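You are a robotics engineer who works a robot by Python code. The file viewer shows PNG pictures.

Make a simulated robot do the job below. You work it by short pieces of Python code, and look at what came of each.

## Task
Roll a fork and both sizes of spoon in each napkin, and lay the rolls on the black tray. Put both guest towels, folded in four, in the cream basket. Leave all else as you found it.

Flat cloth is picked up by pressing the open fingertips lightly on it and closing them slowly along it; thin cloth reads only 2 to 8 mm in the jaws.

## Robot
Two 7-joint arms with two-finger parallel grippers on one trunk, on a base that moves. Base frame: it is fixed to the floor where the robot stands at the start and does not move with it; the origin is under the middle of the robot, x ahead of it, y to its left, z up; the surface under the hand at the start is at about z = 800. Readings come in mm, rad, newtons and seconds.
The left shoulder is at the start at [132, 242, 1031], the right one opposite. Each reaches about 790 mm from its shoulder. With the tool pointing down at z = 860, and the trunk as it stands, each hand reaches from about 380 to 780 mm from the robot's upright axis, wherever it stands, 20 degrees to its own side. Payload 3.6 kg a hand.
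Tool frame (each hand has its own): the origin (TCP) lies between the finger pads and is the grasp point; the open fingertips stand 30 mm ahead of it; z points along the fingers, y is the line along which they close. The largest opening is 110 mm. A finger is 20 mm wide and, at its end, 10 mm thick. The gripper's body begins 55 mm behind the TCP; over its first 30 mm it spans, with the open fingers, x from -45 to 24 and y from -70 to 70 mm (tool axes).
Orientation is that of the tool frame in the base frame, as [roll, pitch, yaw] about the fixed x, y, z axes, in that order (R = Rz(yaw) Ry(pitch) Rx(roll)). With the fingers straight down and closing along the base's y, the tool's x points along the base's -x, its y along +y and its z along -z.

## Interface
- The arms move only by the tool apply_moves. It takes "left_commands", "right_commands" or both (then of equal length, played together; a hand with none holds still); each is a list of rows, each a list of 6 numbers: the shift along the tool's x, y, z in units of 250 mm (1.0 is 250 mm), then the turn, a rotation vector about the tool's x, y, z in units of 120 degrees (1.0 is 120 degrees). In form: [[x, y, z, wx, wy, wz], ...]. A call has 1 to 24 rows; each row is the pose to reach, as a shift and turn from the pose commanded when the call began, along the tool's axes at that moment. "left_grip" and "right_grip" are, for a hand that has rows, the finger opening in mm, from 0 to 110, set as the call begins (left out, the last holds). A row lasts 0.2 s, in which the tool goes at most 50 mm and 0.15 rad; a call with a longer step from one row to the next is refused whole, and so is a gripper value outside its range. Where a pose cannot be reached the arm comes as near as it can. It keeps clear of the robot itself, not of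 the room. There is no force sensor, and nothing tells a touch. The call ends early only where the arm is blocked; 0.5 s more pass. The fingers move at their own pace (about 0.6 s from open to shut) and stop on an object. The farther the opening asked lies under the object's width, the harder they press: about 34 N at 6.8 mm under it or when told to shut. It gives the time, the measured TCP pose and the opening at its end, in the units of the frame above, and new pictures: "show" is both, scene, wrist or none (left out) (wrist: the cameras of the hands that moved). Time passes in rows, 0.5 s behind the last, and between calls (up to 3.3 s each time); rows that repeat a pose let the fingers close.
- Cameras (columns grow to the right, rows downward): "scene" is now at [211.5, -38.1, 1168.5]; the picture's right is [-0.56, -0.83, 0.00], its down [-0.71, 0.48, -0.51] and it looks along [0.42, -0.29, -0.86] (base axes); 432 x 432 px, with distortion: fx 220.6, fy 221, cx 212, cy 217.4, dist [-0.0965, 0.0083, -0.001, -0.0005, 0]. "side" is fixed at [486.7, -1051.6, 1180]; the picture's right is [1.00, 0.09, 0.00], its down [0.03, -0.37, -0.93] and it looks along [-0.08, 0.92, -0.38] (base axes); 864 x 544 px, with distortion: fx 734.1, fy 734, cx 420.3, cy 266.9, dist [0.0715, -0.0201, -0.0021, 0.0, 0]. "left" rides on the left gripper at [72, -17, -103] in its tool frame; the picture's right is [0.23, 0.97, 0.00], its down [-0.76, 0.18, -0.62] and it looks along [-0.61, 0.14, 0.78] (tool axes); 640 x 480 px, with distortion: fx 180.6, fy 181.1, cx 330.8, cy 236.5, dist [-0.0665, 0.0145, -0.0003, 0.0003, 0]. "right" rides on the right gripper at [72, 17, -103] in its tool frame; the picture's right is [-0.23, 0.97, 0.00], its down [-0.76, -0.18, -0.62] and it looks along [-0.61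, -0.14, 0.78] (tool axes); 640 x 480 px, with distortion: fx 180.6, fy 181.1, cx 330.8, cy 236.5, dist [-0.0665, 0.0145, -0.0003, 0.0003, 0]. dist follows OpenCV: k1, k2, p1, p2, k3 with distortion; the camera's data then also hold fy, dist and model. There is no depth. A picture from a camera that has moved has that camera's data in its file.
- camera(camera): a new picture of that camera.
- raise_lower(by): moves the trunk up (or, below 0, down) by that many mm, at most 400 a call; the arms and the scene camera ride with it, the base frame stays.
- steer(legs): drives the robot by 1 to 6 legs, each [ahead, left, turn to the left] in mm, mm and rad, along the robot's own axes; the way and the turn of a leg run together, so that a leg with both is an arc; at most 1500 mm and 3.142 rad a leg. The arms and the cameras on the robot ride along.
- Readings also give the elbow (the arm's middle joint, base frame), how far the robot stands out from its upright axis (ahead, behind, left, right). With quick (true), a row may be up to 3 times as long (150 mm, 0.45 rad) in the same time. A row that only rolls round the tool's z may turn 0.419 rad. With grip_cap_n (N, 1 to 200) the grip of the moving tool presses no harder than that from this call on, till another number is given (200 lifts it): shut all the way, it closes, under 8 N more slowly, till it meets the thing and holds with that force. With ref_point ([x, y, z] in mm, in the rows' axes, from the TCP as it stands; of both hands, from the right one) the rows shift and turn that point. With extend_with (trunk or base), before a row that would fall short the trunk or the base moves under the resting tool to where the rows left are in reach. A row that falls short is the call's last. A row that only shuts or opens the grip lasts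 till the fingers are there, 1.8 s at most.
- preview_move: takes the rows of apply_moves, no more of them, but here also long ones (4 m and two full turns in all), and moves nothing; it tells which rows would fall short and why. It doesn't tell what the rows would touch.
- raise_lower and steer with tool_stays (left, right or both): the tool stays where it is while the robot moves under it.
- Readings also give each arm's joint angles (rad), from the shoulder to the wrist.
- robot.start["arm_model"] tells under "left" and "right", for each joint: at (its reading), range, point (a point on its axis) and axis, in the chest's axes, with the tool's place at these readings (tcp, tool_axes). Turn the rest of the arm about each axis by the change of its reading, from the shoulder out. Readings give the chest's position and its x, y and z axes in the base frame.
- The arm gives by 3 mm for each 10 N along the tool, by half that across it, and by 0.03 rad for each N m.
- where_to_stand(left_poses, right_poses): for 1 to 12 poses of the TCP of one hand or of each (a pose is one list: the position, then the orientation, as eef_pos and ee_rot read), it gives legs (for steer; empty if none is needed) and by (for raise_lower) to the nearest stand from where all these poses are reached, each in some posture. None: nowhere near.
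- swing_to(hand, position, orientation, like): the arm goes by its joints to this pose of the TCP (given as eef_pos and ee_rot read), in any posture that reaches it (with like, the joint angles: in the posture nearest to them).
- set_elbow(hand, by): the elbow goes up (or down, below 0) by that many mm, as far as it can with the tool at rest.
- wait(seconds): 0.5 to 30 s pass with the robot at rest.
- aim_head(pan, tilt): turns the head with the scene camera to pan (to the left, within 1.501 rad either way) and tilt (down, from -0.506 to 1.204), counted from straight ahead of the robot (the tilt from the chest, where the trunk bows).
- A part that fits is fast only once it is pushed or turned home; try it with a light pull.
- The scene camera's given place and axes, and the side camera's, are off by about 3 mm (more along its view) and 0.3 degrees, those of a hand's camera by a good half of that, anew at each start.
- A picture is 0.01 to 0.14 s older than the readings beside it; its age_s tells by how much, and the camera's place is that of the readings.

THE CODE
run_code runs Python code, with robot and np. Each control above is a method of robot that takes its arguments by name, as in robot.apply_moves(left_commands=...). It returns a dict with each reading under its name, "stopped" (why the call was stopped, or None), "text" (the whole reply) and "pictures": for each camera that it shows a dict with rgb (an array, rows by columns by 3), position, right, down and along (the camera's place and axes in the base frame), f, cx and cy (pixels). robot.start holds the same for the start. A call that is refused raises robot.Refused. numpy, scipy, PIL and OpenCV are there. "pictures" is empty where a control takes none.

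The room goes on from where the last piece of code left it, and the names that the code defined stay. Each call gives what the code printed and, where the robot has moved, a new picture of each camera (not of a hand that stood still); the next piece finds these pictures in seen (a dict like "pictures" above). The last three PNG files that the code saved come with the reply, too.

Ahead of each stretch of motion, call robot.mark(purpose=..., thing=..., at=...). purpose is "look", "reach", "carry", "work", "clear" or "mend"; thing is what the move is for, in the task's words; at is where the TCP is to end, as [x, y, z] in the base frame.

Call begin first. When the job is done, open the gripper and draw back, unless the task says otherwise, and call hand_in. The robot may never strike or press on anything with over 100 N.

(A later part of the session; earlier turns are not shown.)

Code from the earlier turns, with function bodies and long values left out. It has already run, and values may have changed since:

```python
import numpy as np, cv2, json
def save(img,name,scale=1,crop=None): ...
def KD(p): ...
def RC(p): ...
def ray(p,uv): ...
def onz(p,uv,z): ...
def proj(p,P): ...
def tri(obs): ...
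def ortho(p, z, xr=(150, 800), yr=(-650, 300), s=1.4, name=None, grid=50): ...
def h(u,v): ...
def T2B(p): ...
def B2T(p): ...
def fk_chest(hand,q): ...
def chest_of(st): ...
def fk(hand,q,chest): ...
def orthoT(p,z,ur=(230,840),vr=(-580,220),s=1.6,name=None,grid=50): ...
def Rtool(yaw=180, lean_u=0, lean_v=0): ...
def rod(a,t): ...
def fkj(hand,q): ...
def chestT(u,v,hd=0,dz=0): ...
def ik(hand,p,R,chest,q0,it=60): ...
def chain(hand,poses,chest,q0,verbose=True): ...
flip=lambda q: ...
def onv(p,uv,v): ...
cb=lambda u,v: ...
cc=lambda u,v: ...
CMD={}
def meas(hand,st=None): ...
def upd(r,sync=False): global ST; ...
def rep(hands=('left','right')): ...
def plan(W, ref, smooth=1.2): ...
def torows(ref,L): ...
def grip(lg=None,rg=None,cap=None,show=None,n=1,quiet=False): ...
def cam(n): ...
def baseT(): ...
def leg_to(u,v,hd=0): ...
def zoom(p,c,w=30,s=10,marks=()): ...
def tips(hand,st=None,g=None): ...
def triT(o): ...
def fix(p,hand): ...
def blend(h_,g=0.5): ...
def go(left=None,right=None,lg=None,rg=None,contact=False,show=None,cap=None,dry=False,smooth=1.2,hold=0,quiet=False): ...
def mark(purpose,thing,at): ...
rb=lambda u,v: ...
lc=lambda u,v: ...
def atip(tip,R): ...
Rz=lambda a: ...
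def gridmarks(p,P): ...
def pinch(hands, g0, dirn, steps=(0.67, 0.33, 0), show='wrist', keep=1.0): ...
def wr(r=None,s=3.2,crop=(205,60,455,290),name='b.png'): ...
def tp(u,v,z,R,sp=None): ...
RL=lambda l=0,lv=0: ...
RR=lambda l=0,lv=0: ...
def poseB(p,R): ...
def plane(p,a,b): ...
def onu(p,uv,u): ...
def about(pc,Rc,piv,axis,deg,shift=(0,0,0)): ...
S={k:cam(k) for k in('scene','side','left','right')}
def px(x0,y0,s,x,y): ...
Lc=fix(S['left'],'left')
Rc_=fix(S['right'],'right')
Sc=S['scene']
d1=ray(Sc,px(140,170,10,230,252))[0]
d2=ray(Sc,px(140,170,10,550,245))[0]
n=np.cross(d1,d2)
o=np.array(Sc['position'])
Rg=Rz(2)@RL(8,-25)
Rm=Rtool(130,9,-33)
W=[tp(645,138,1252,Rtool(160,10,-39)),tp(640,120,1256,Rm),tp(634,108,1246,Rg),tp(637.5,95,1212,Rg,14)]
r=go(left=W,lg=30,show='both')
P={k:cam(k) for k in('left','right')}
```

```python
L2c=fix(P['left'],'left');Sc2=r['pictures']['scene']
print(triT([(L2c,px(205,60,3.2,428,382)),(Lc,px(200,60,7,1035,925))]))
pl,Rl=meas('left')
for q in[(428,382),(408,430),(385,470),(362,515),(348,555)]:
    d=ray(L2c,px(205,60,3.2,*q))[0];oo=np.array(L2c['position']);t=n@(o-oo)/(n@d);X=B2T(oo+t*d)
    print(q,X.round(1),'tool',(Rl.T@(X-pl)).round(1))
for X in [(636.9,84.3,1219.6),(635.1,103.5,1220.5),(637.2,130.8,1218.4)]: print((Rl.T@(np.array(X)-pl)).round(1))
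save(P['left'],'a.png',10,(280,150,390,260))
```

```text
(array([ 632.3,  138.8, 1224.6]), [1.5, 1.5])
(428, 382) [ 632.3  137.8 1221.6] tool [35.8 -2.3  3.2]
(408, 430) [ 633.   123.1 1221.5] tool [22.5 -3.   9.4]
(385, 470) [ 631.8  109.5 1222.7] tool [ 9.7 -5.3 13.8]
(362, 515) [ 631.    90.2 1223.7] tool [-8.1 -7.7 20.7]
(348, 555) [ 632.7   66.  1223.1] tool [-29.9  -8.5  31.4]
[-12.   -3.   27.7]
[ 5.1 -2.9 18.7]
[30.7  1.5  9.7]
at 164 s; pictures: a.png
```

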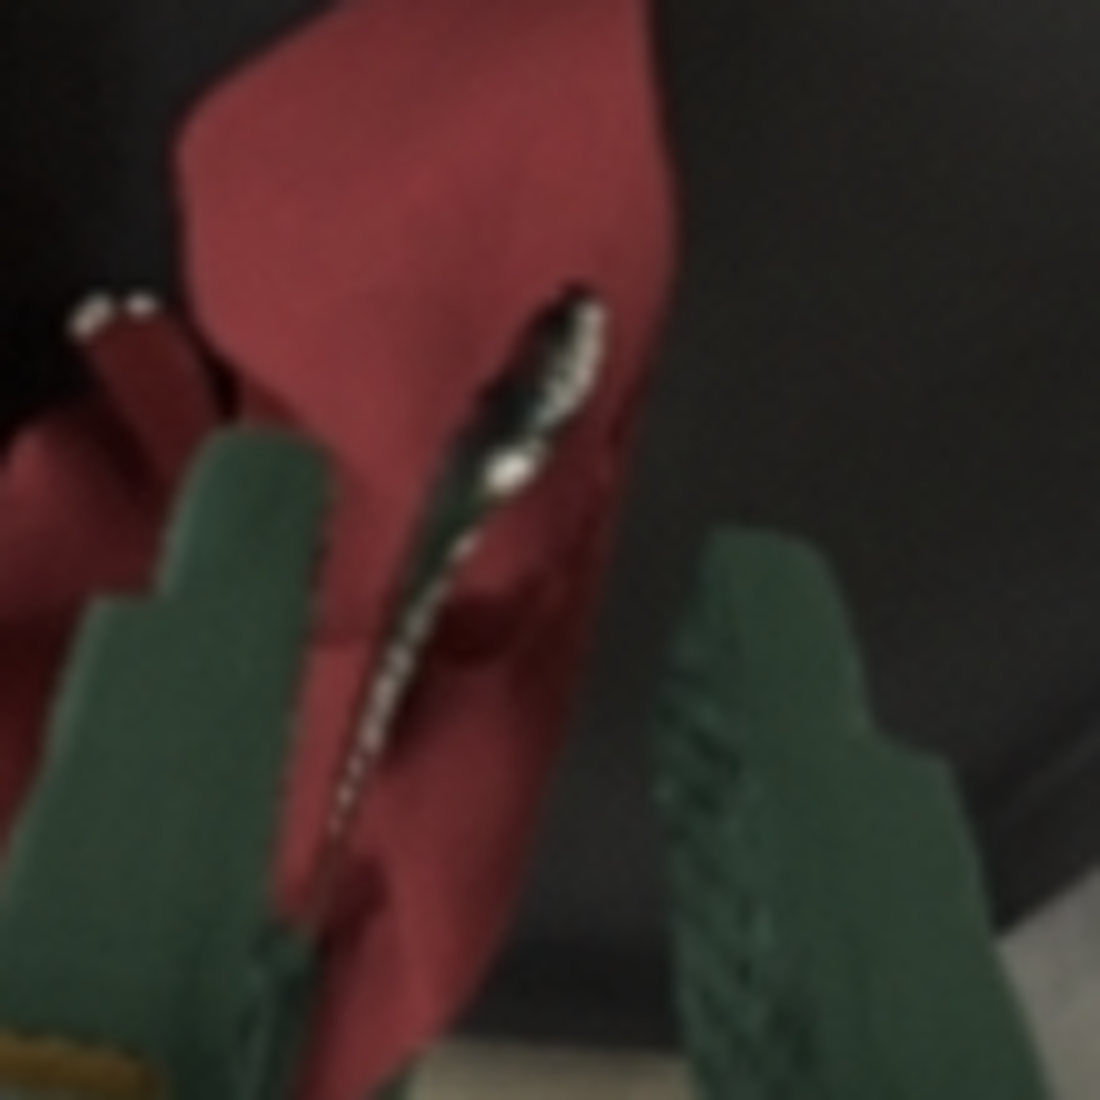

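```python
Rg2=Rz(-4)@Rg
p2=pl+Rl@np.array([0,-6,0.])
print(Rg2.T@(np.array([631.8,109.5,1222.7])-p2),Rg2.T@(np.array([631,90.2,1223.7])-p2))
go(left=[(p2,Rg2,10)],lg=8,smooth=0.3,cap=15)
grip(lg=0,cap=15,n=2)
r=grip(rg=24,n=2,show='both')
P={k:cam(k) for k in('left','right')}
wr({'pictures':P});save(r['pictures']['scene'],'a.png',8,(130,150,290,250))
```

```text
[ 9.91822079  0.47330929 13.61097328] [-8.01078601 -0.66140421 20.77987419]
left T [ 628.6  106.7 1238.3] d [-0.7  0.5 -0.7] da 0.2 grip 9.7 q [ 1.61  0.5  -1.51  1.28  2.21 -1.47 -0.4 ] elb [ 382.  369. 1392.]
left T [ 628.3  107.  1238.4] d [-1.   0.7 -0.6] da 0.5 grip 3.5 q [ 1.61  0.51 -1.51  1.29  2.21 -1.47 -0.39] elb [ 378.  368. 1389.]
right T [ 635.5   14.7 1244.6] d [ 4.  -3.5  0.9] da 1.1 grip 22.7 q [ 1.62  0.1  -1.45  1.04 -2.13  1.65  2.22] elb [ 406. -243. 1398.]
at 172 s; pictures: scene, right, left, side, b.png, a.png
```

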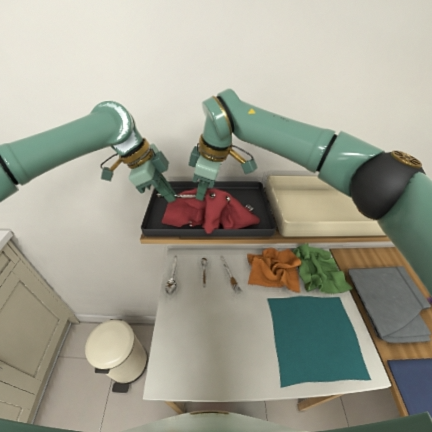

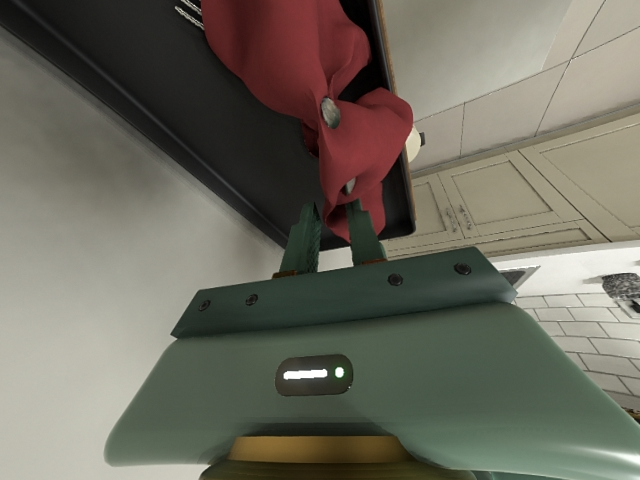

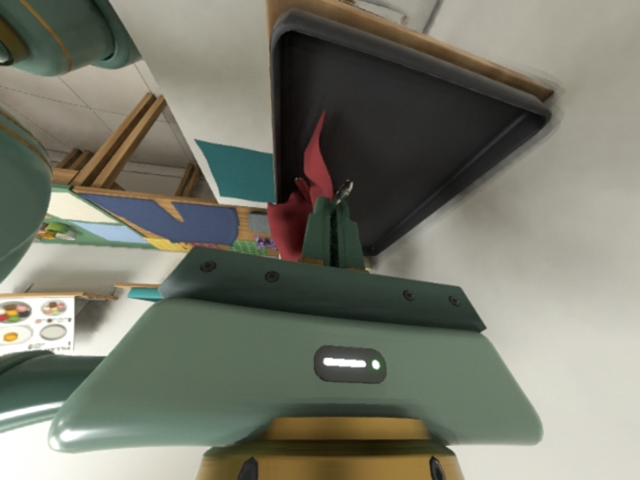

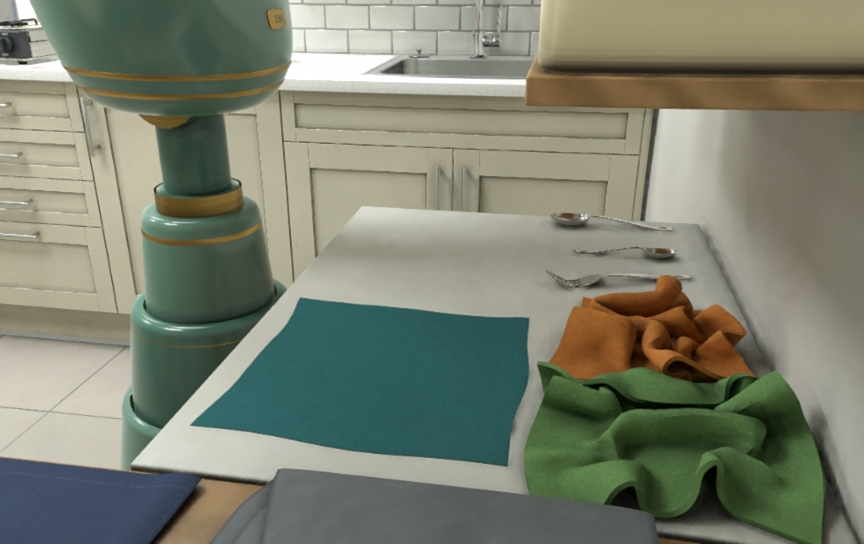

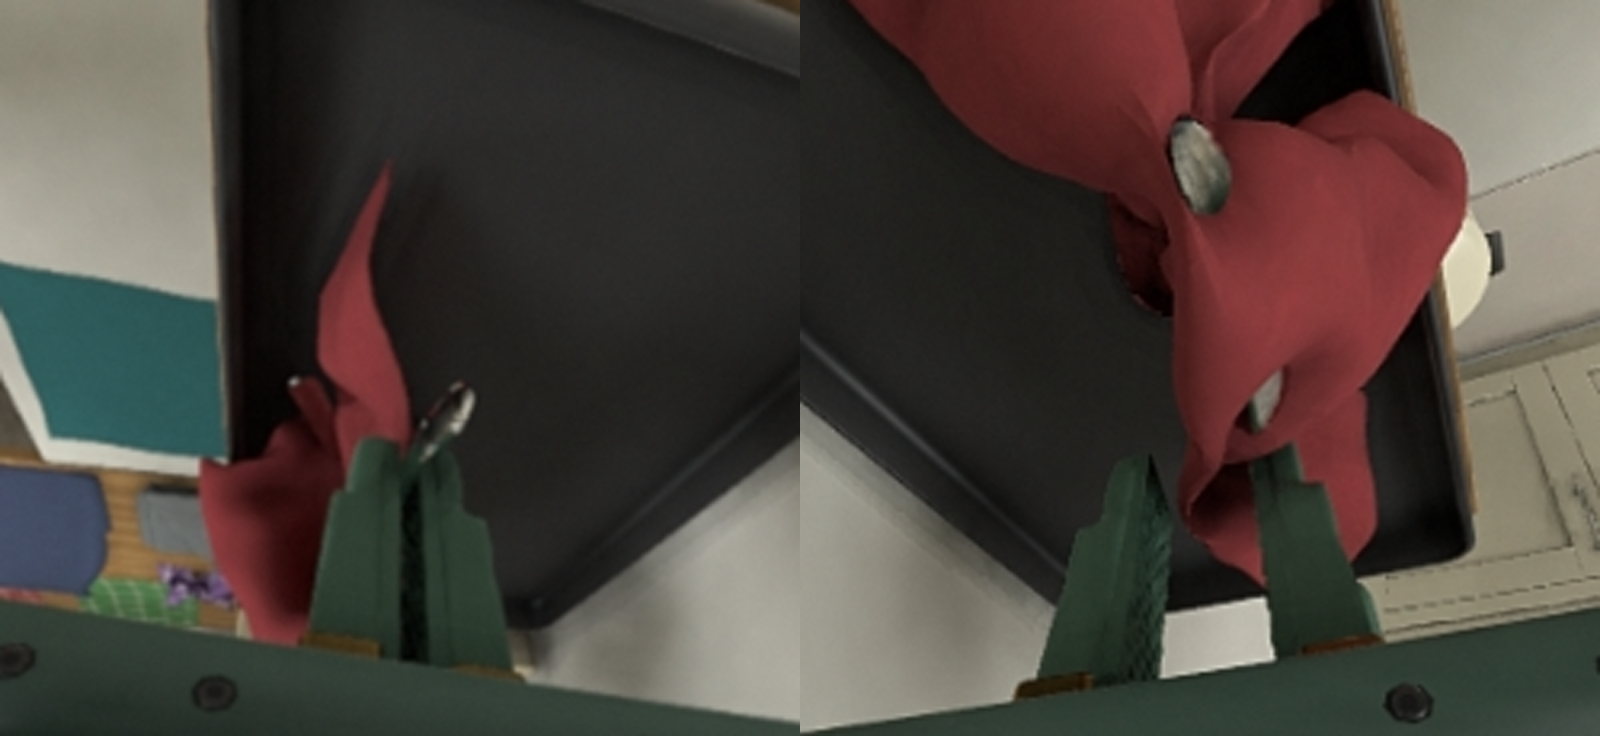

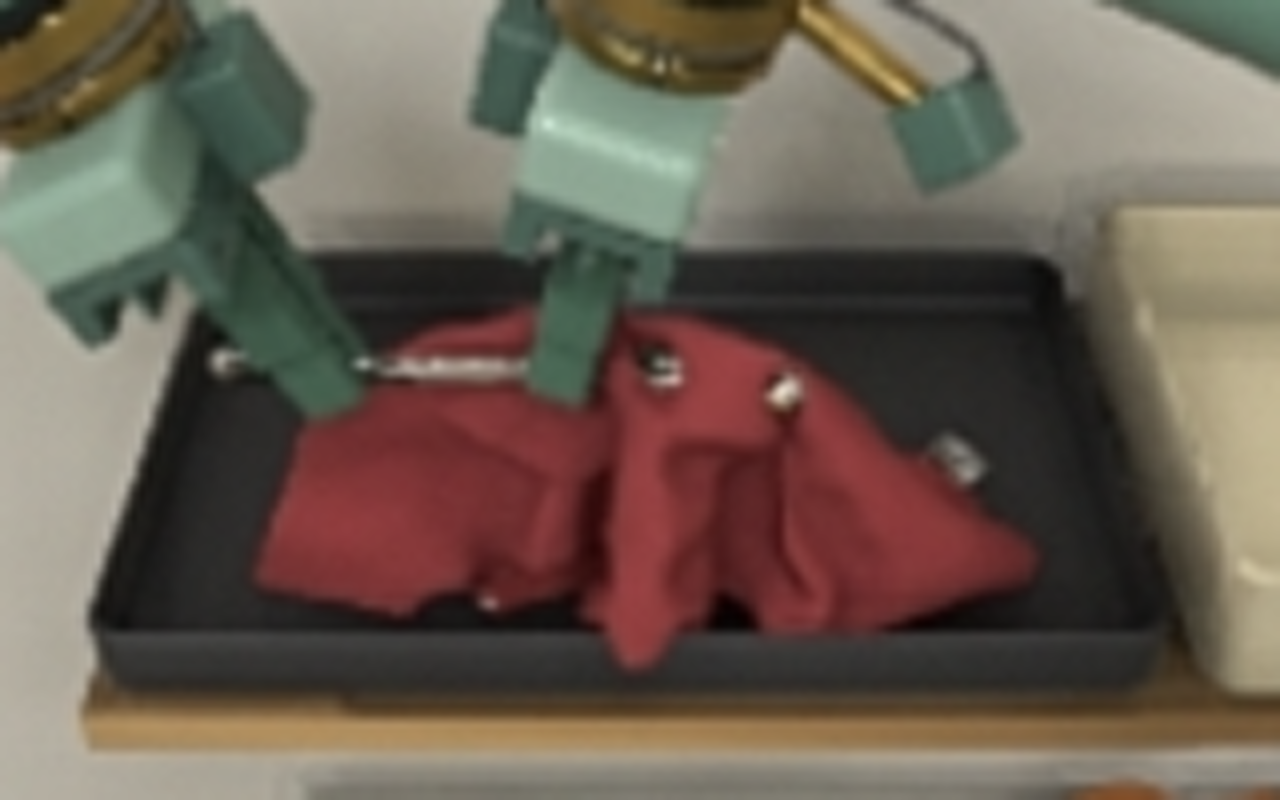

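```python
R2c=fix(P['right'],'right');L3c=fix(P['left'],'left');Sc3=r['pictures']['scene']
save(P['right'],'a.png',7,(260,70,420,290))
save(P['left'],'b.png',10,(280,150,390,270))
save(Sc3,'c.png',14,(150,175,250,225))
print(np.array([B2T(x) for x in tips('right')]).round())
print(np.array([B2T(x) for x in tips('left')]).round())
```

```text
[[ 654.   28. 1220.]
 [ 650.    9. 1215.]
 [ 664.   26. 1222.]
 [ 660.    7. 1216.]
 [ 632.   33. 1217.]
 [ 629.   15. 1212.]
 [ 623.   36. 1216.]
 [ 619.   17. 1210.]]
[[ 629.   85. 1214.]
 [ 629.  103. 1206.]
 [ 619.   85. 1213.]
 [ 619.  103. 1204.]
 [ 632.   85. 1214.]
 [ 633.  103. 1206.]
 [ 642.   85. 1216.]
 [ 642.  103. 1207.]]
at 172 s; pictures: a.png, b.png, c.png
```

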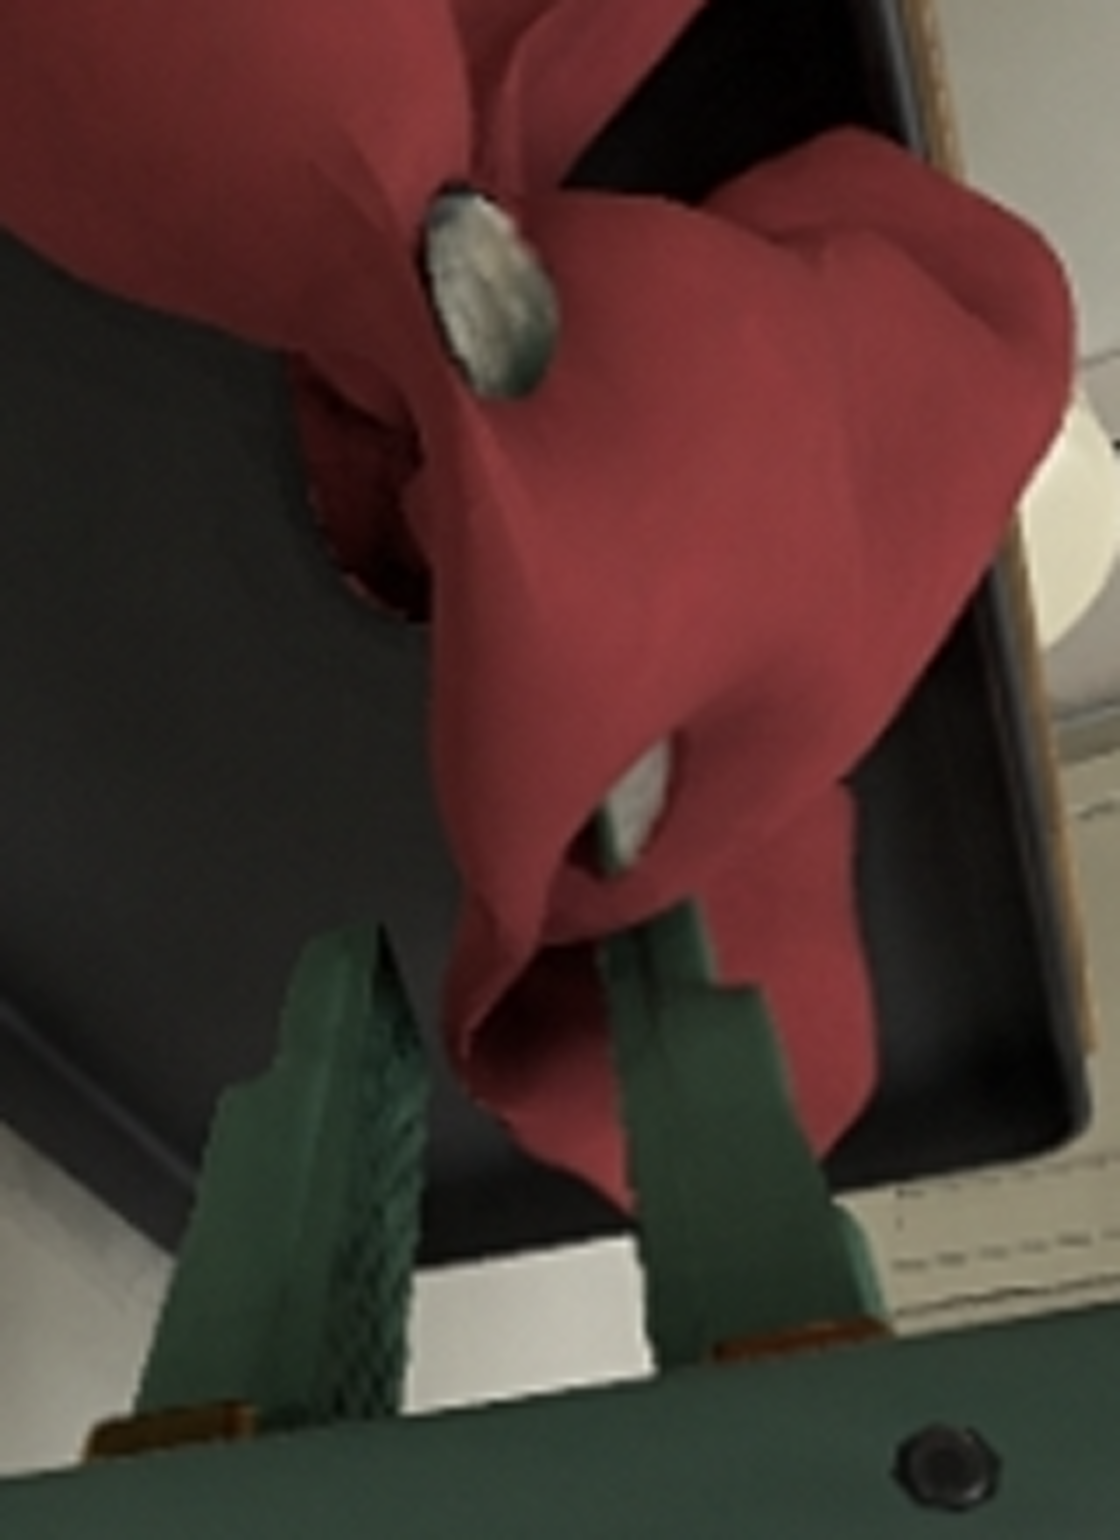

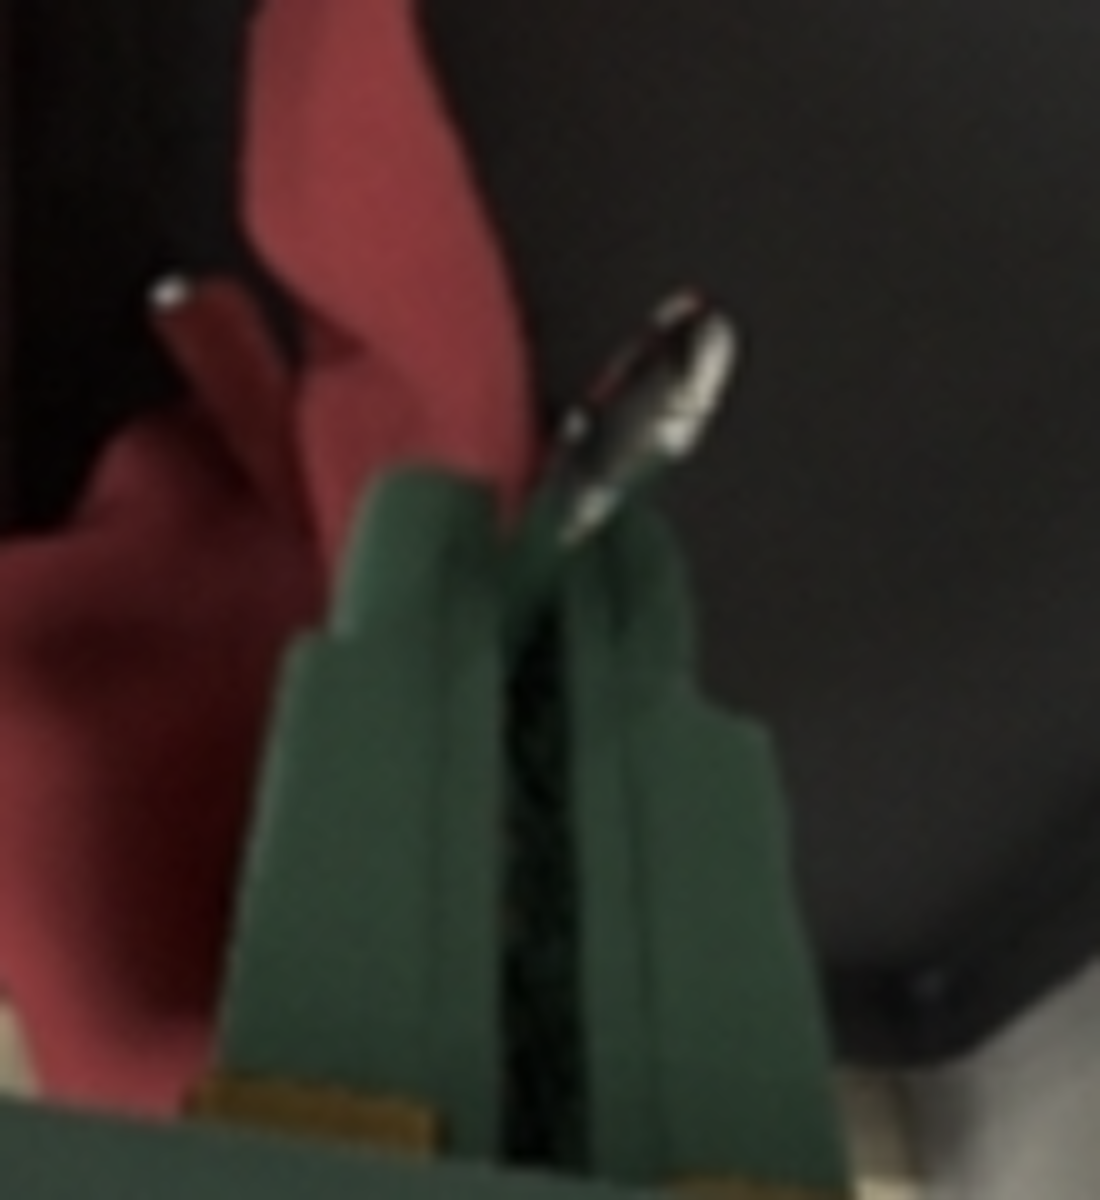

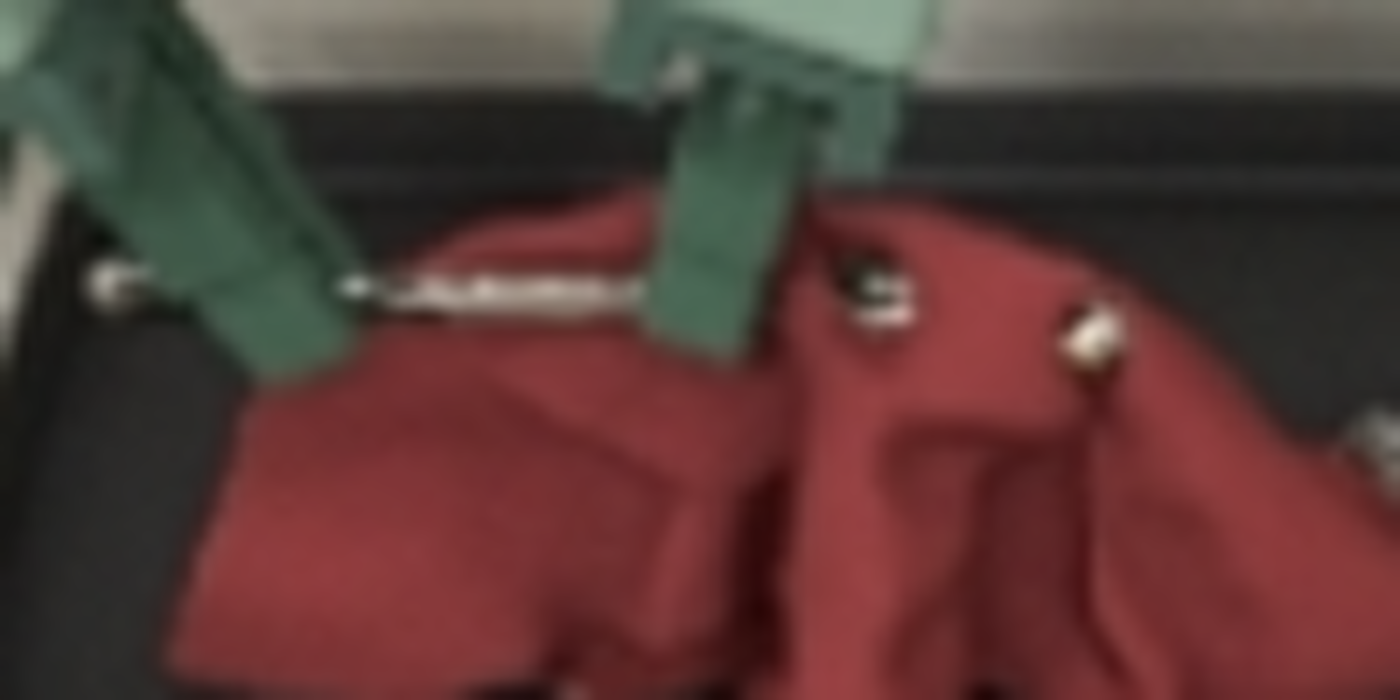

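```python
rep()
piv=np.array([629,15,1216.])
pc,Rc=CMD['left']
W=[about(pc,Rc,piv,(0,0,1),-a)+(8,) for a in(10,20,30)]
mark('mend','large spoon',W[-1][0])
try:
    r=go(left=W,contact=True,show='both',hold=1,smooth=0.6)
except RuntimeError as e: print(e)
rep()
P={k:cam(k) for k in('left','right')}
wr({'pictures':P});save(cam('scene'),'a.png',8,(130,150,290,250))
```

```text
left T [ 627.1  106.4 1237.1] d [-2.3  0.1 -1.9] da 0.7 grip 3.3 q [ 1.61  0.5  -1.51  1.29  2.22 -1.48 -0.4 ] elb [ 380.  366. 1390.]
right T [ 635.5   14.7 1244.6] d [ 4.  -3.5  0.9] da 1.1 grip 22.7 q [ 1.62  0.1  -1.45  1.04 -2.13  1.65  2.22] elb [ 406. -243. 1398.]
left T [ 673.1   95.  1238.9] d [-1.8  1.1 -0.1] da 1.0 grip 3.3 q [ 1.61  0.04 -1.39  0.32  2.5  -1.96 -1.15] elb [ 406.  225. 1395.]
left T [ 673.1   95.  1238.9] d [-1.8  1.1 -0.1] da 1.0 grip 3.3 q [ 1.61  0.04 -1.39  0.32  2.5  -1.96 -1.15] elb [ 406.  225. 1395.]
right T [ 632.5   17.6 1244. ] d [ 0.9 -0.6  0.3] da 0.2 grip 23.9 q [ 1.62  0.09 -1.46  1.04 -2.13  1.66  2.21] elb [ 409. -242. 1395.]
at 176 s; pictures: scene, left, side, b.png, a.png
```

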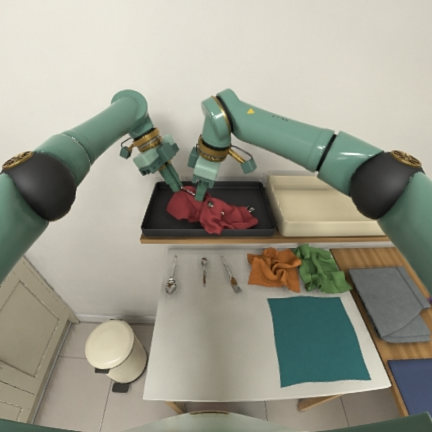

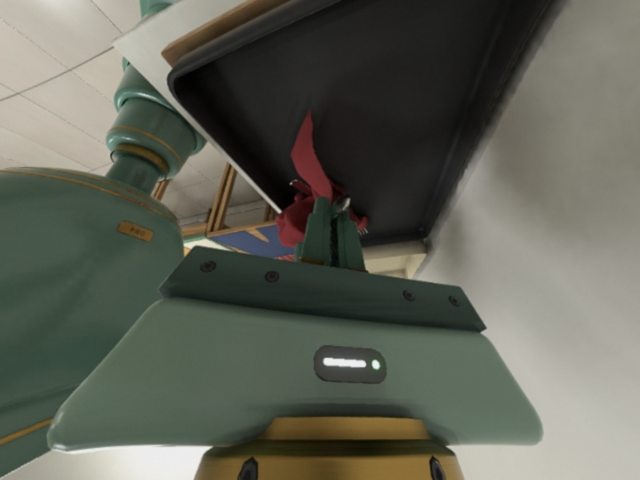

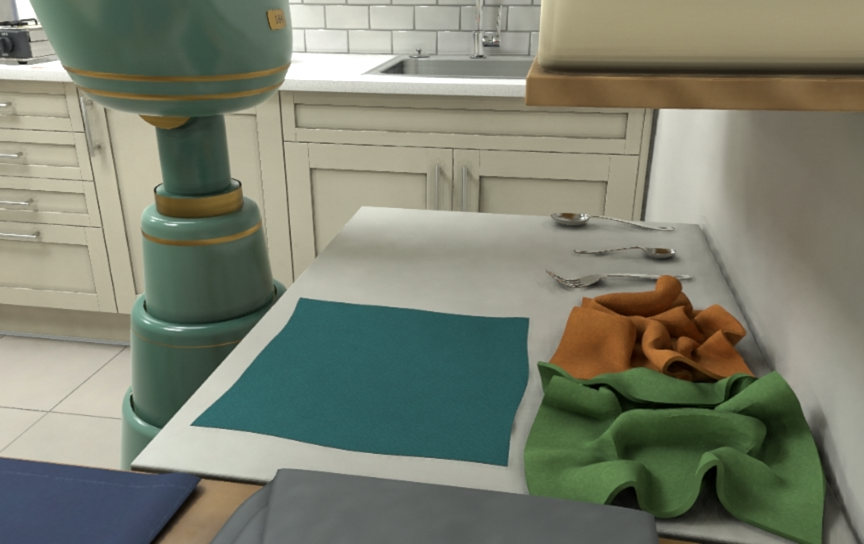

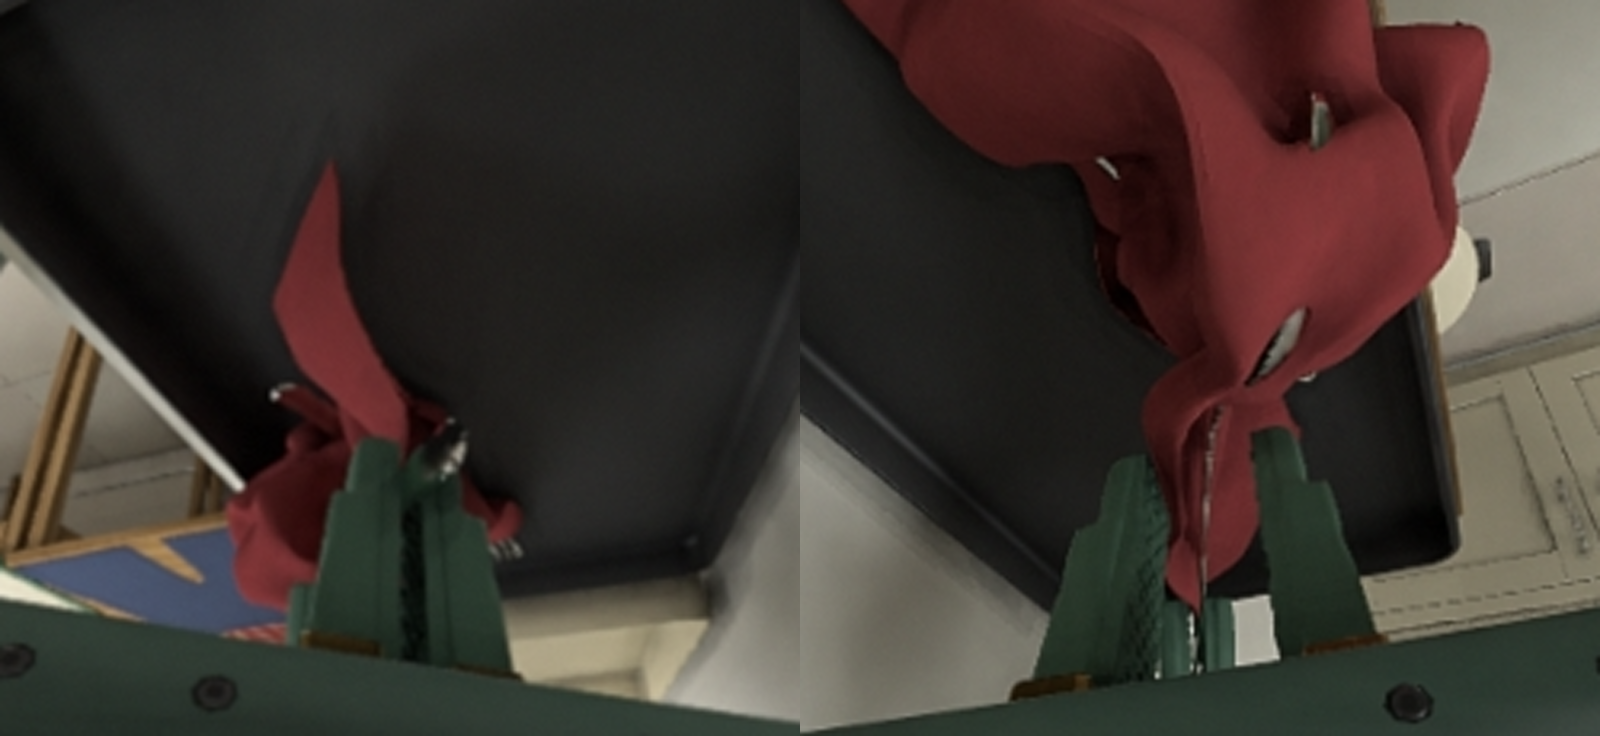

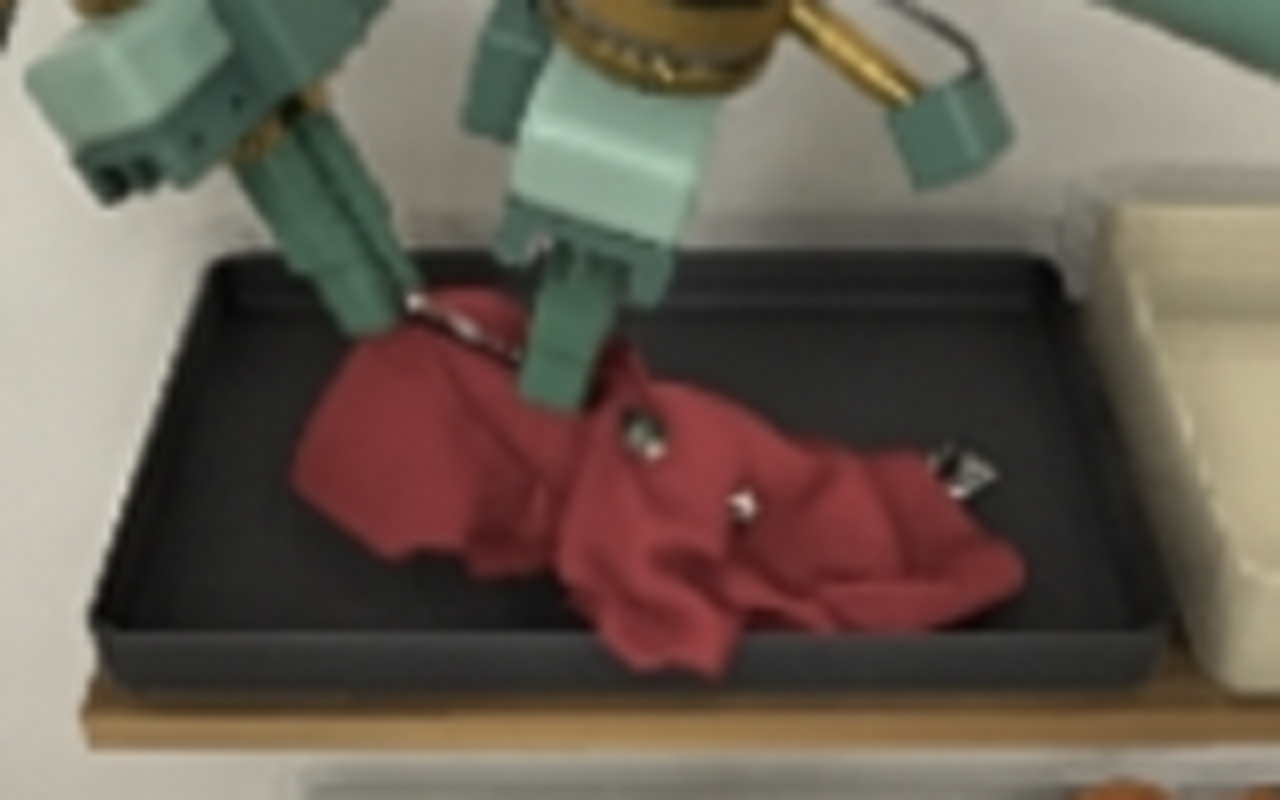

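```python
Sc4=cam('scene');R4=fix(P['right'],'right');L4=fix(P['left'],'left')
save(P['right'],'a.png',4,(150,0,450,280))
save(P['left'],'b.png',7,(250,90,400,270))
orthoT(Sc4,1130,(540,830),(-200,200),3.5,'c.png')
```

```text
at 179 s; pictures: a.png, b.png, c.png
```

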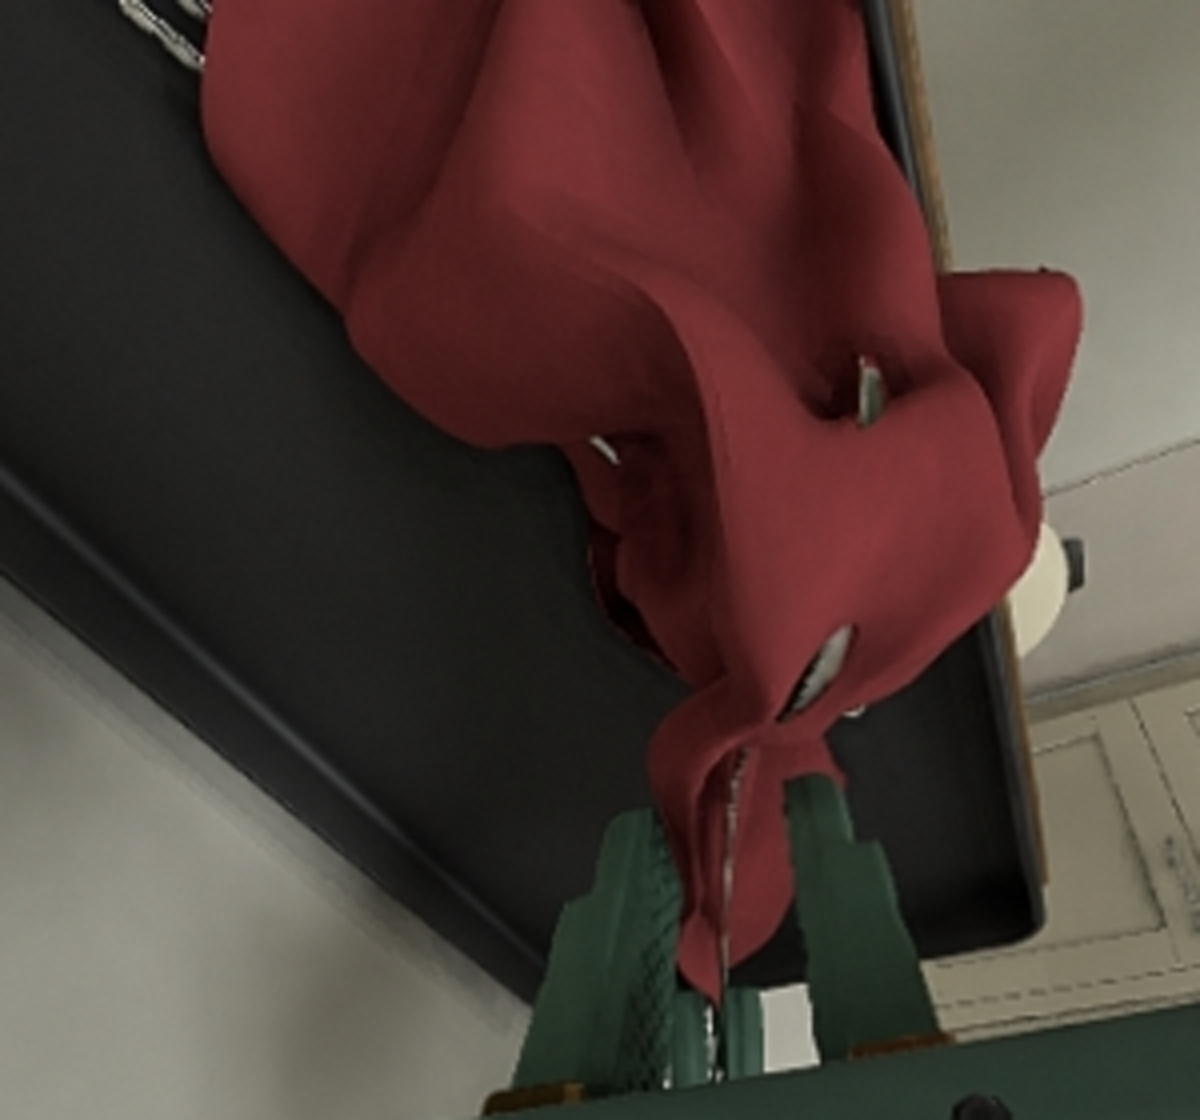

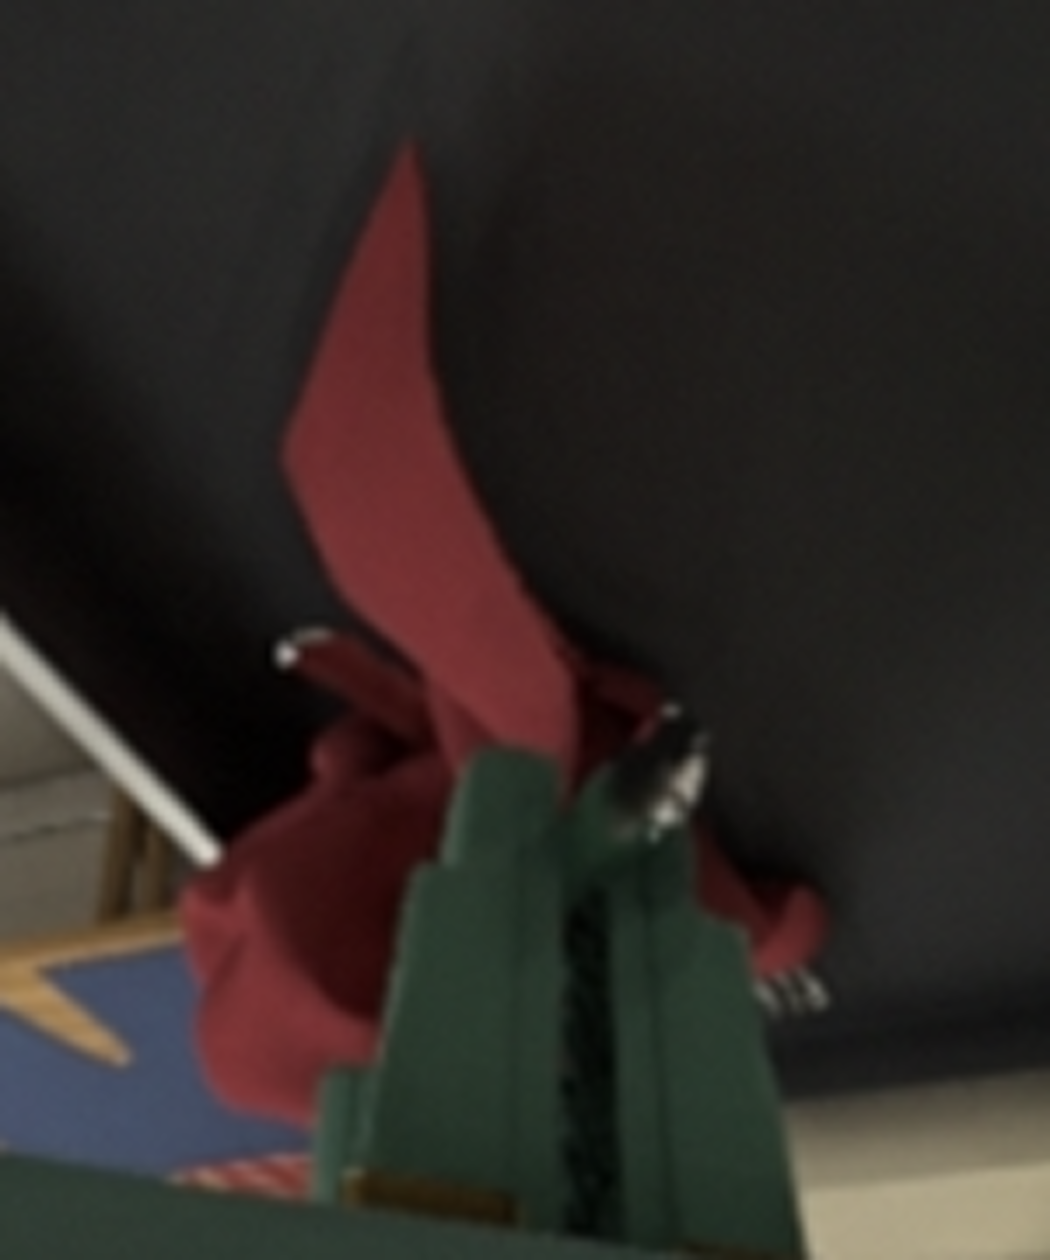

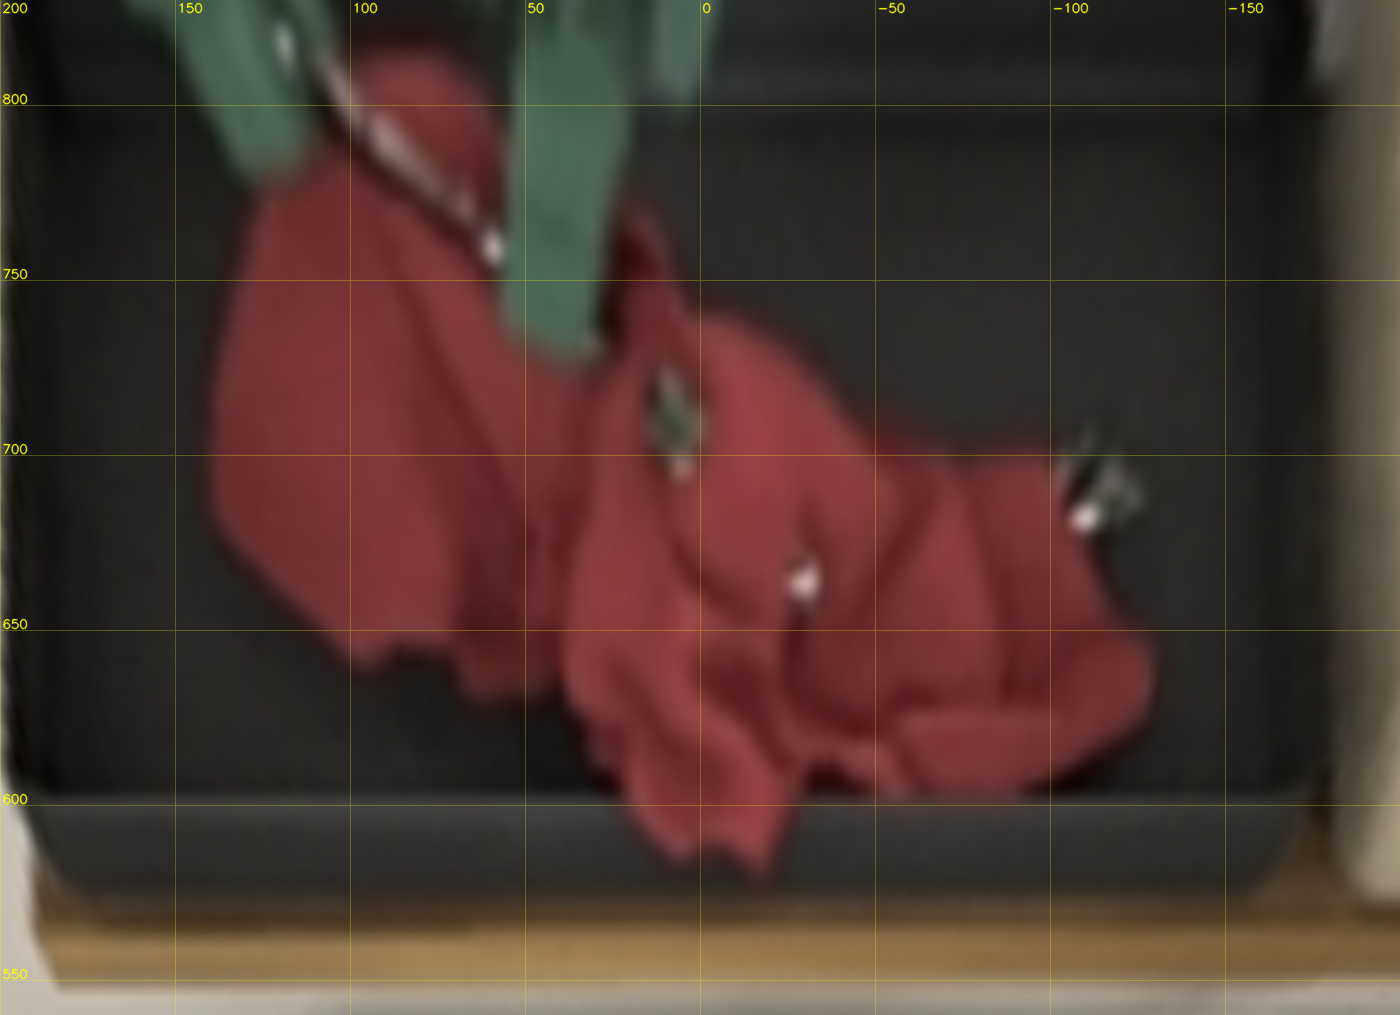

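```python
print('bowl tip',triT([(Sc4,px(130,150,8,742,503)),(R4,px(150,0,4,870,385))]))
print('neck',triT([(Sc4,px(130,150,8,645,437)),(R4,px(150,0,4,825,670))]))
print('B',triT([(Sc4,px(130,150,8,722,676)),(R4,px(150,0,4,1078,278))]))
print('B2',triT([(Sc4,px(130,150,8,640,670)),(R4,px(150,0,4,1035,470))]))
print('A',triT([(Sc4,px(130,150,8,292,475)),(L4,px(250,90,7,410,140))]),triT([(Sc4,px(130,150,8,390,560)),(L4,px(250,90,7,283,455))]))
print('S1 end',B2T(onz(L4,px(250,90,7,285,650),1128)),'tines',B2T(onz(L4,px(250,90,7,800,1000),1140)))
print(np.array([B2T(x) for x in tips('left')]).round())
```

```text
bowl tip (array([ 591.7,  -29.9, 1193.7]), [5.0, 5.0])
neck (array([ 610.6,    3.4, 1205.6]), [2.2, 2.2])
B (array([ 554.6,  -22. , 1155.9]), [3.3, 3.3])
B2 (array([ 563.8,    6.4, 1150.7]), [0.2, 0.2])
A (array([ 667.4,  131.5, 1148. ]), [2.8, 2.8]) (array([ 630.4,   91.8, 1140.5]), [3.4, 3.4])
S1 end [ 605.29611357   37.77667951 1128.        ] tines [ 684.89987485 -123.71234096 1140.        ]
[[ 664.   75. 1216.]
 [ 674.   91. 1208.]
 [ 655.   80. 1215.]
 [ 665.   95. 1206.]
 [ 667.   74. 1216.]
 [ 676.   89. 1208.]
 [ 676.   69. 1218.]
 [ 685.   84. 1209.]]
at 179 s; pictures: none, as the robot has not moved
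```

```python
Rb=Rtool(-50,8,8)
W=[tp(634,22,1248,Rz(-8)@RR(8,14)),tp(590,-5,1250,Rtool(-75,8,12)),tp(545,-20,1222,Rb)]
go(right=W,dry=True)
mark('mend','red napkin',atip((560,-10,1141),Rb))
r=go(right=W,rg=48,show='both')
R5=fix(r['pictures']['right'],'right');Sc5=r['pictures']['scene']
save(R5,'a.png',4,(170,0,480,280));save(Sc5,'b.png',8,(130,150,290,260))
```

```text
9 rows; every row is in reach
right T [ 542.   -24.1 1252.3] d [ 1.2 -0.   0.9] da 0.3 grip 47.8 q [ 1.73  0.33 -1.58  1.57 -2.06  1.72  1.61] elb [ 393. -315. 1424.]
at 185 s; pictures: scene, right, side, a.png, b.png
```

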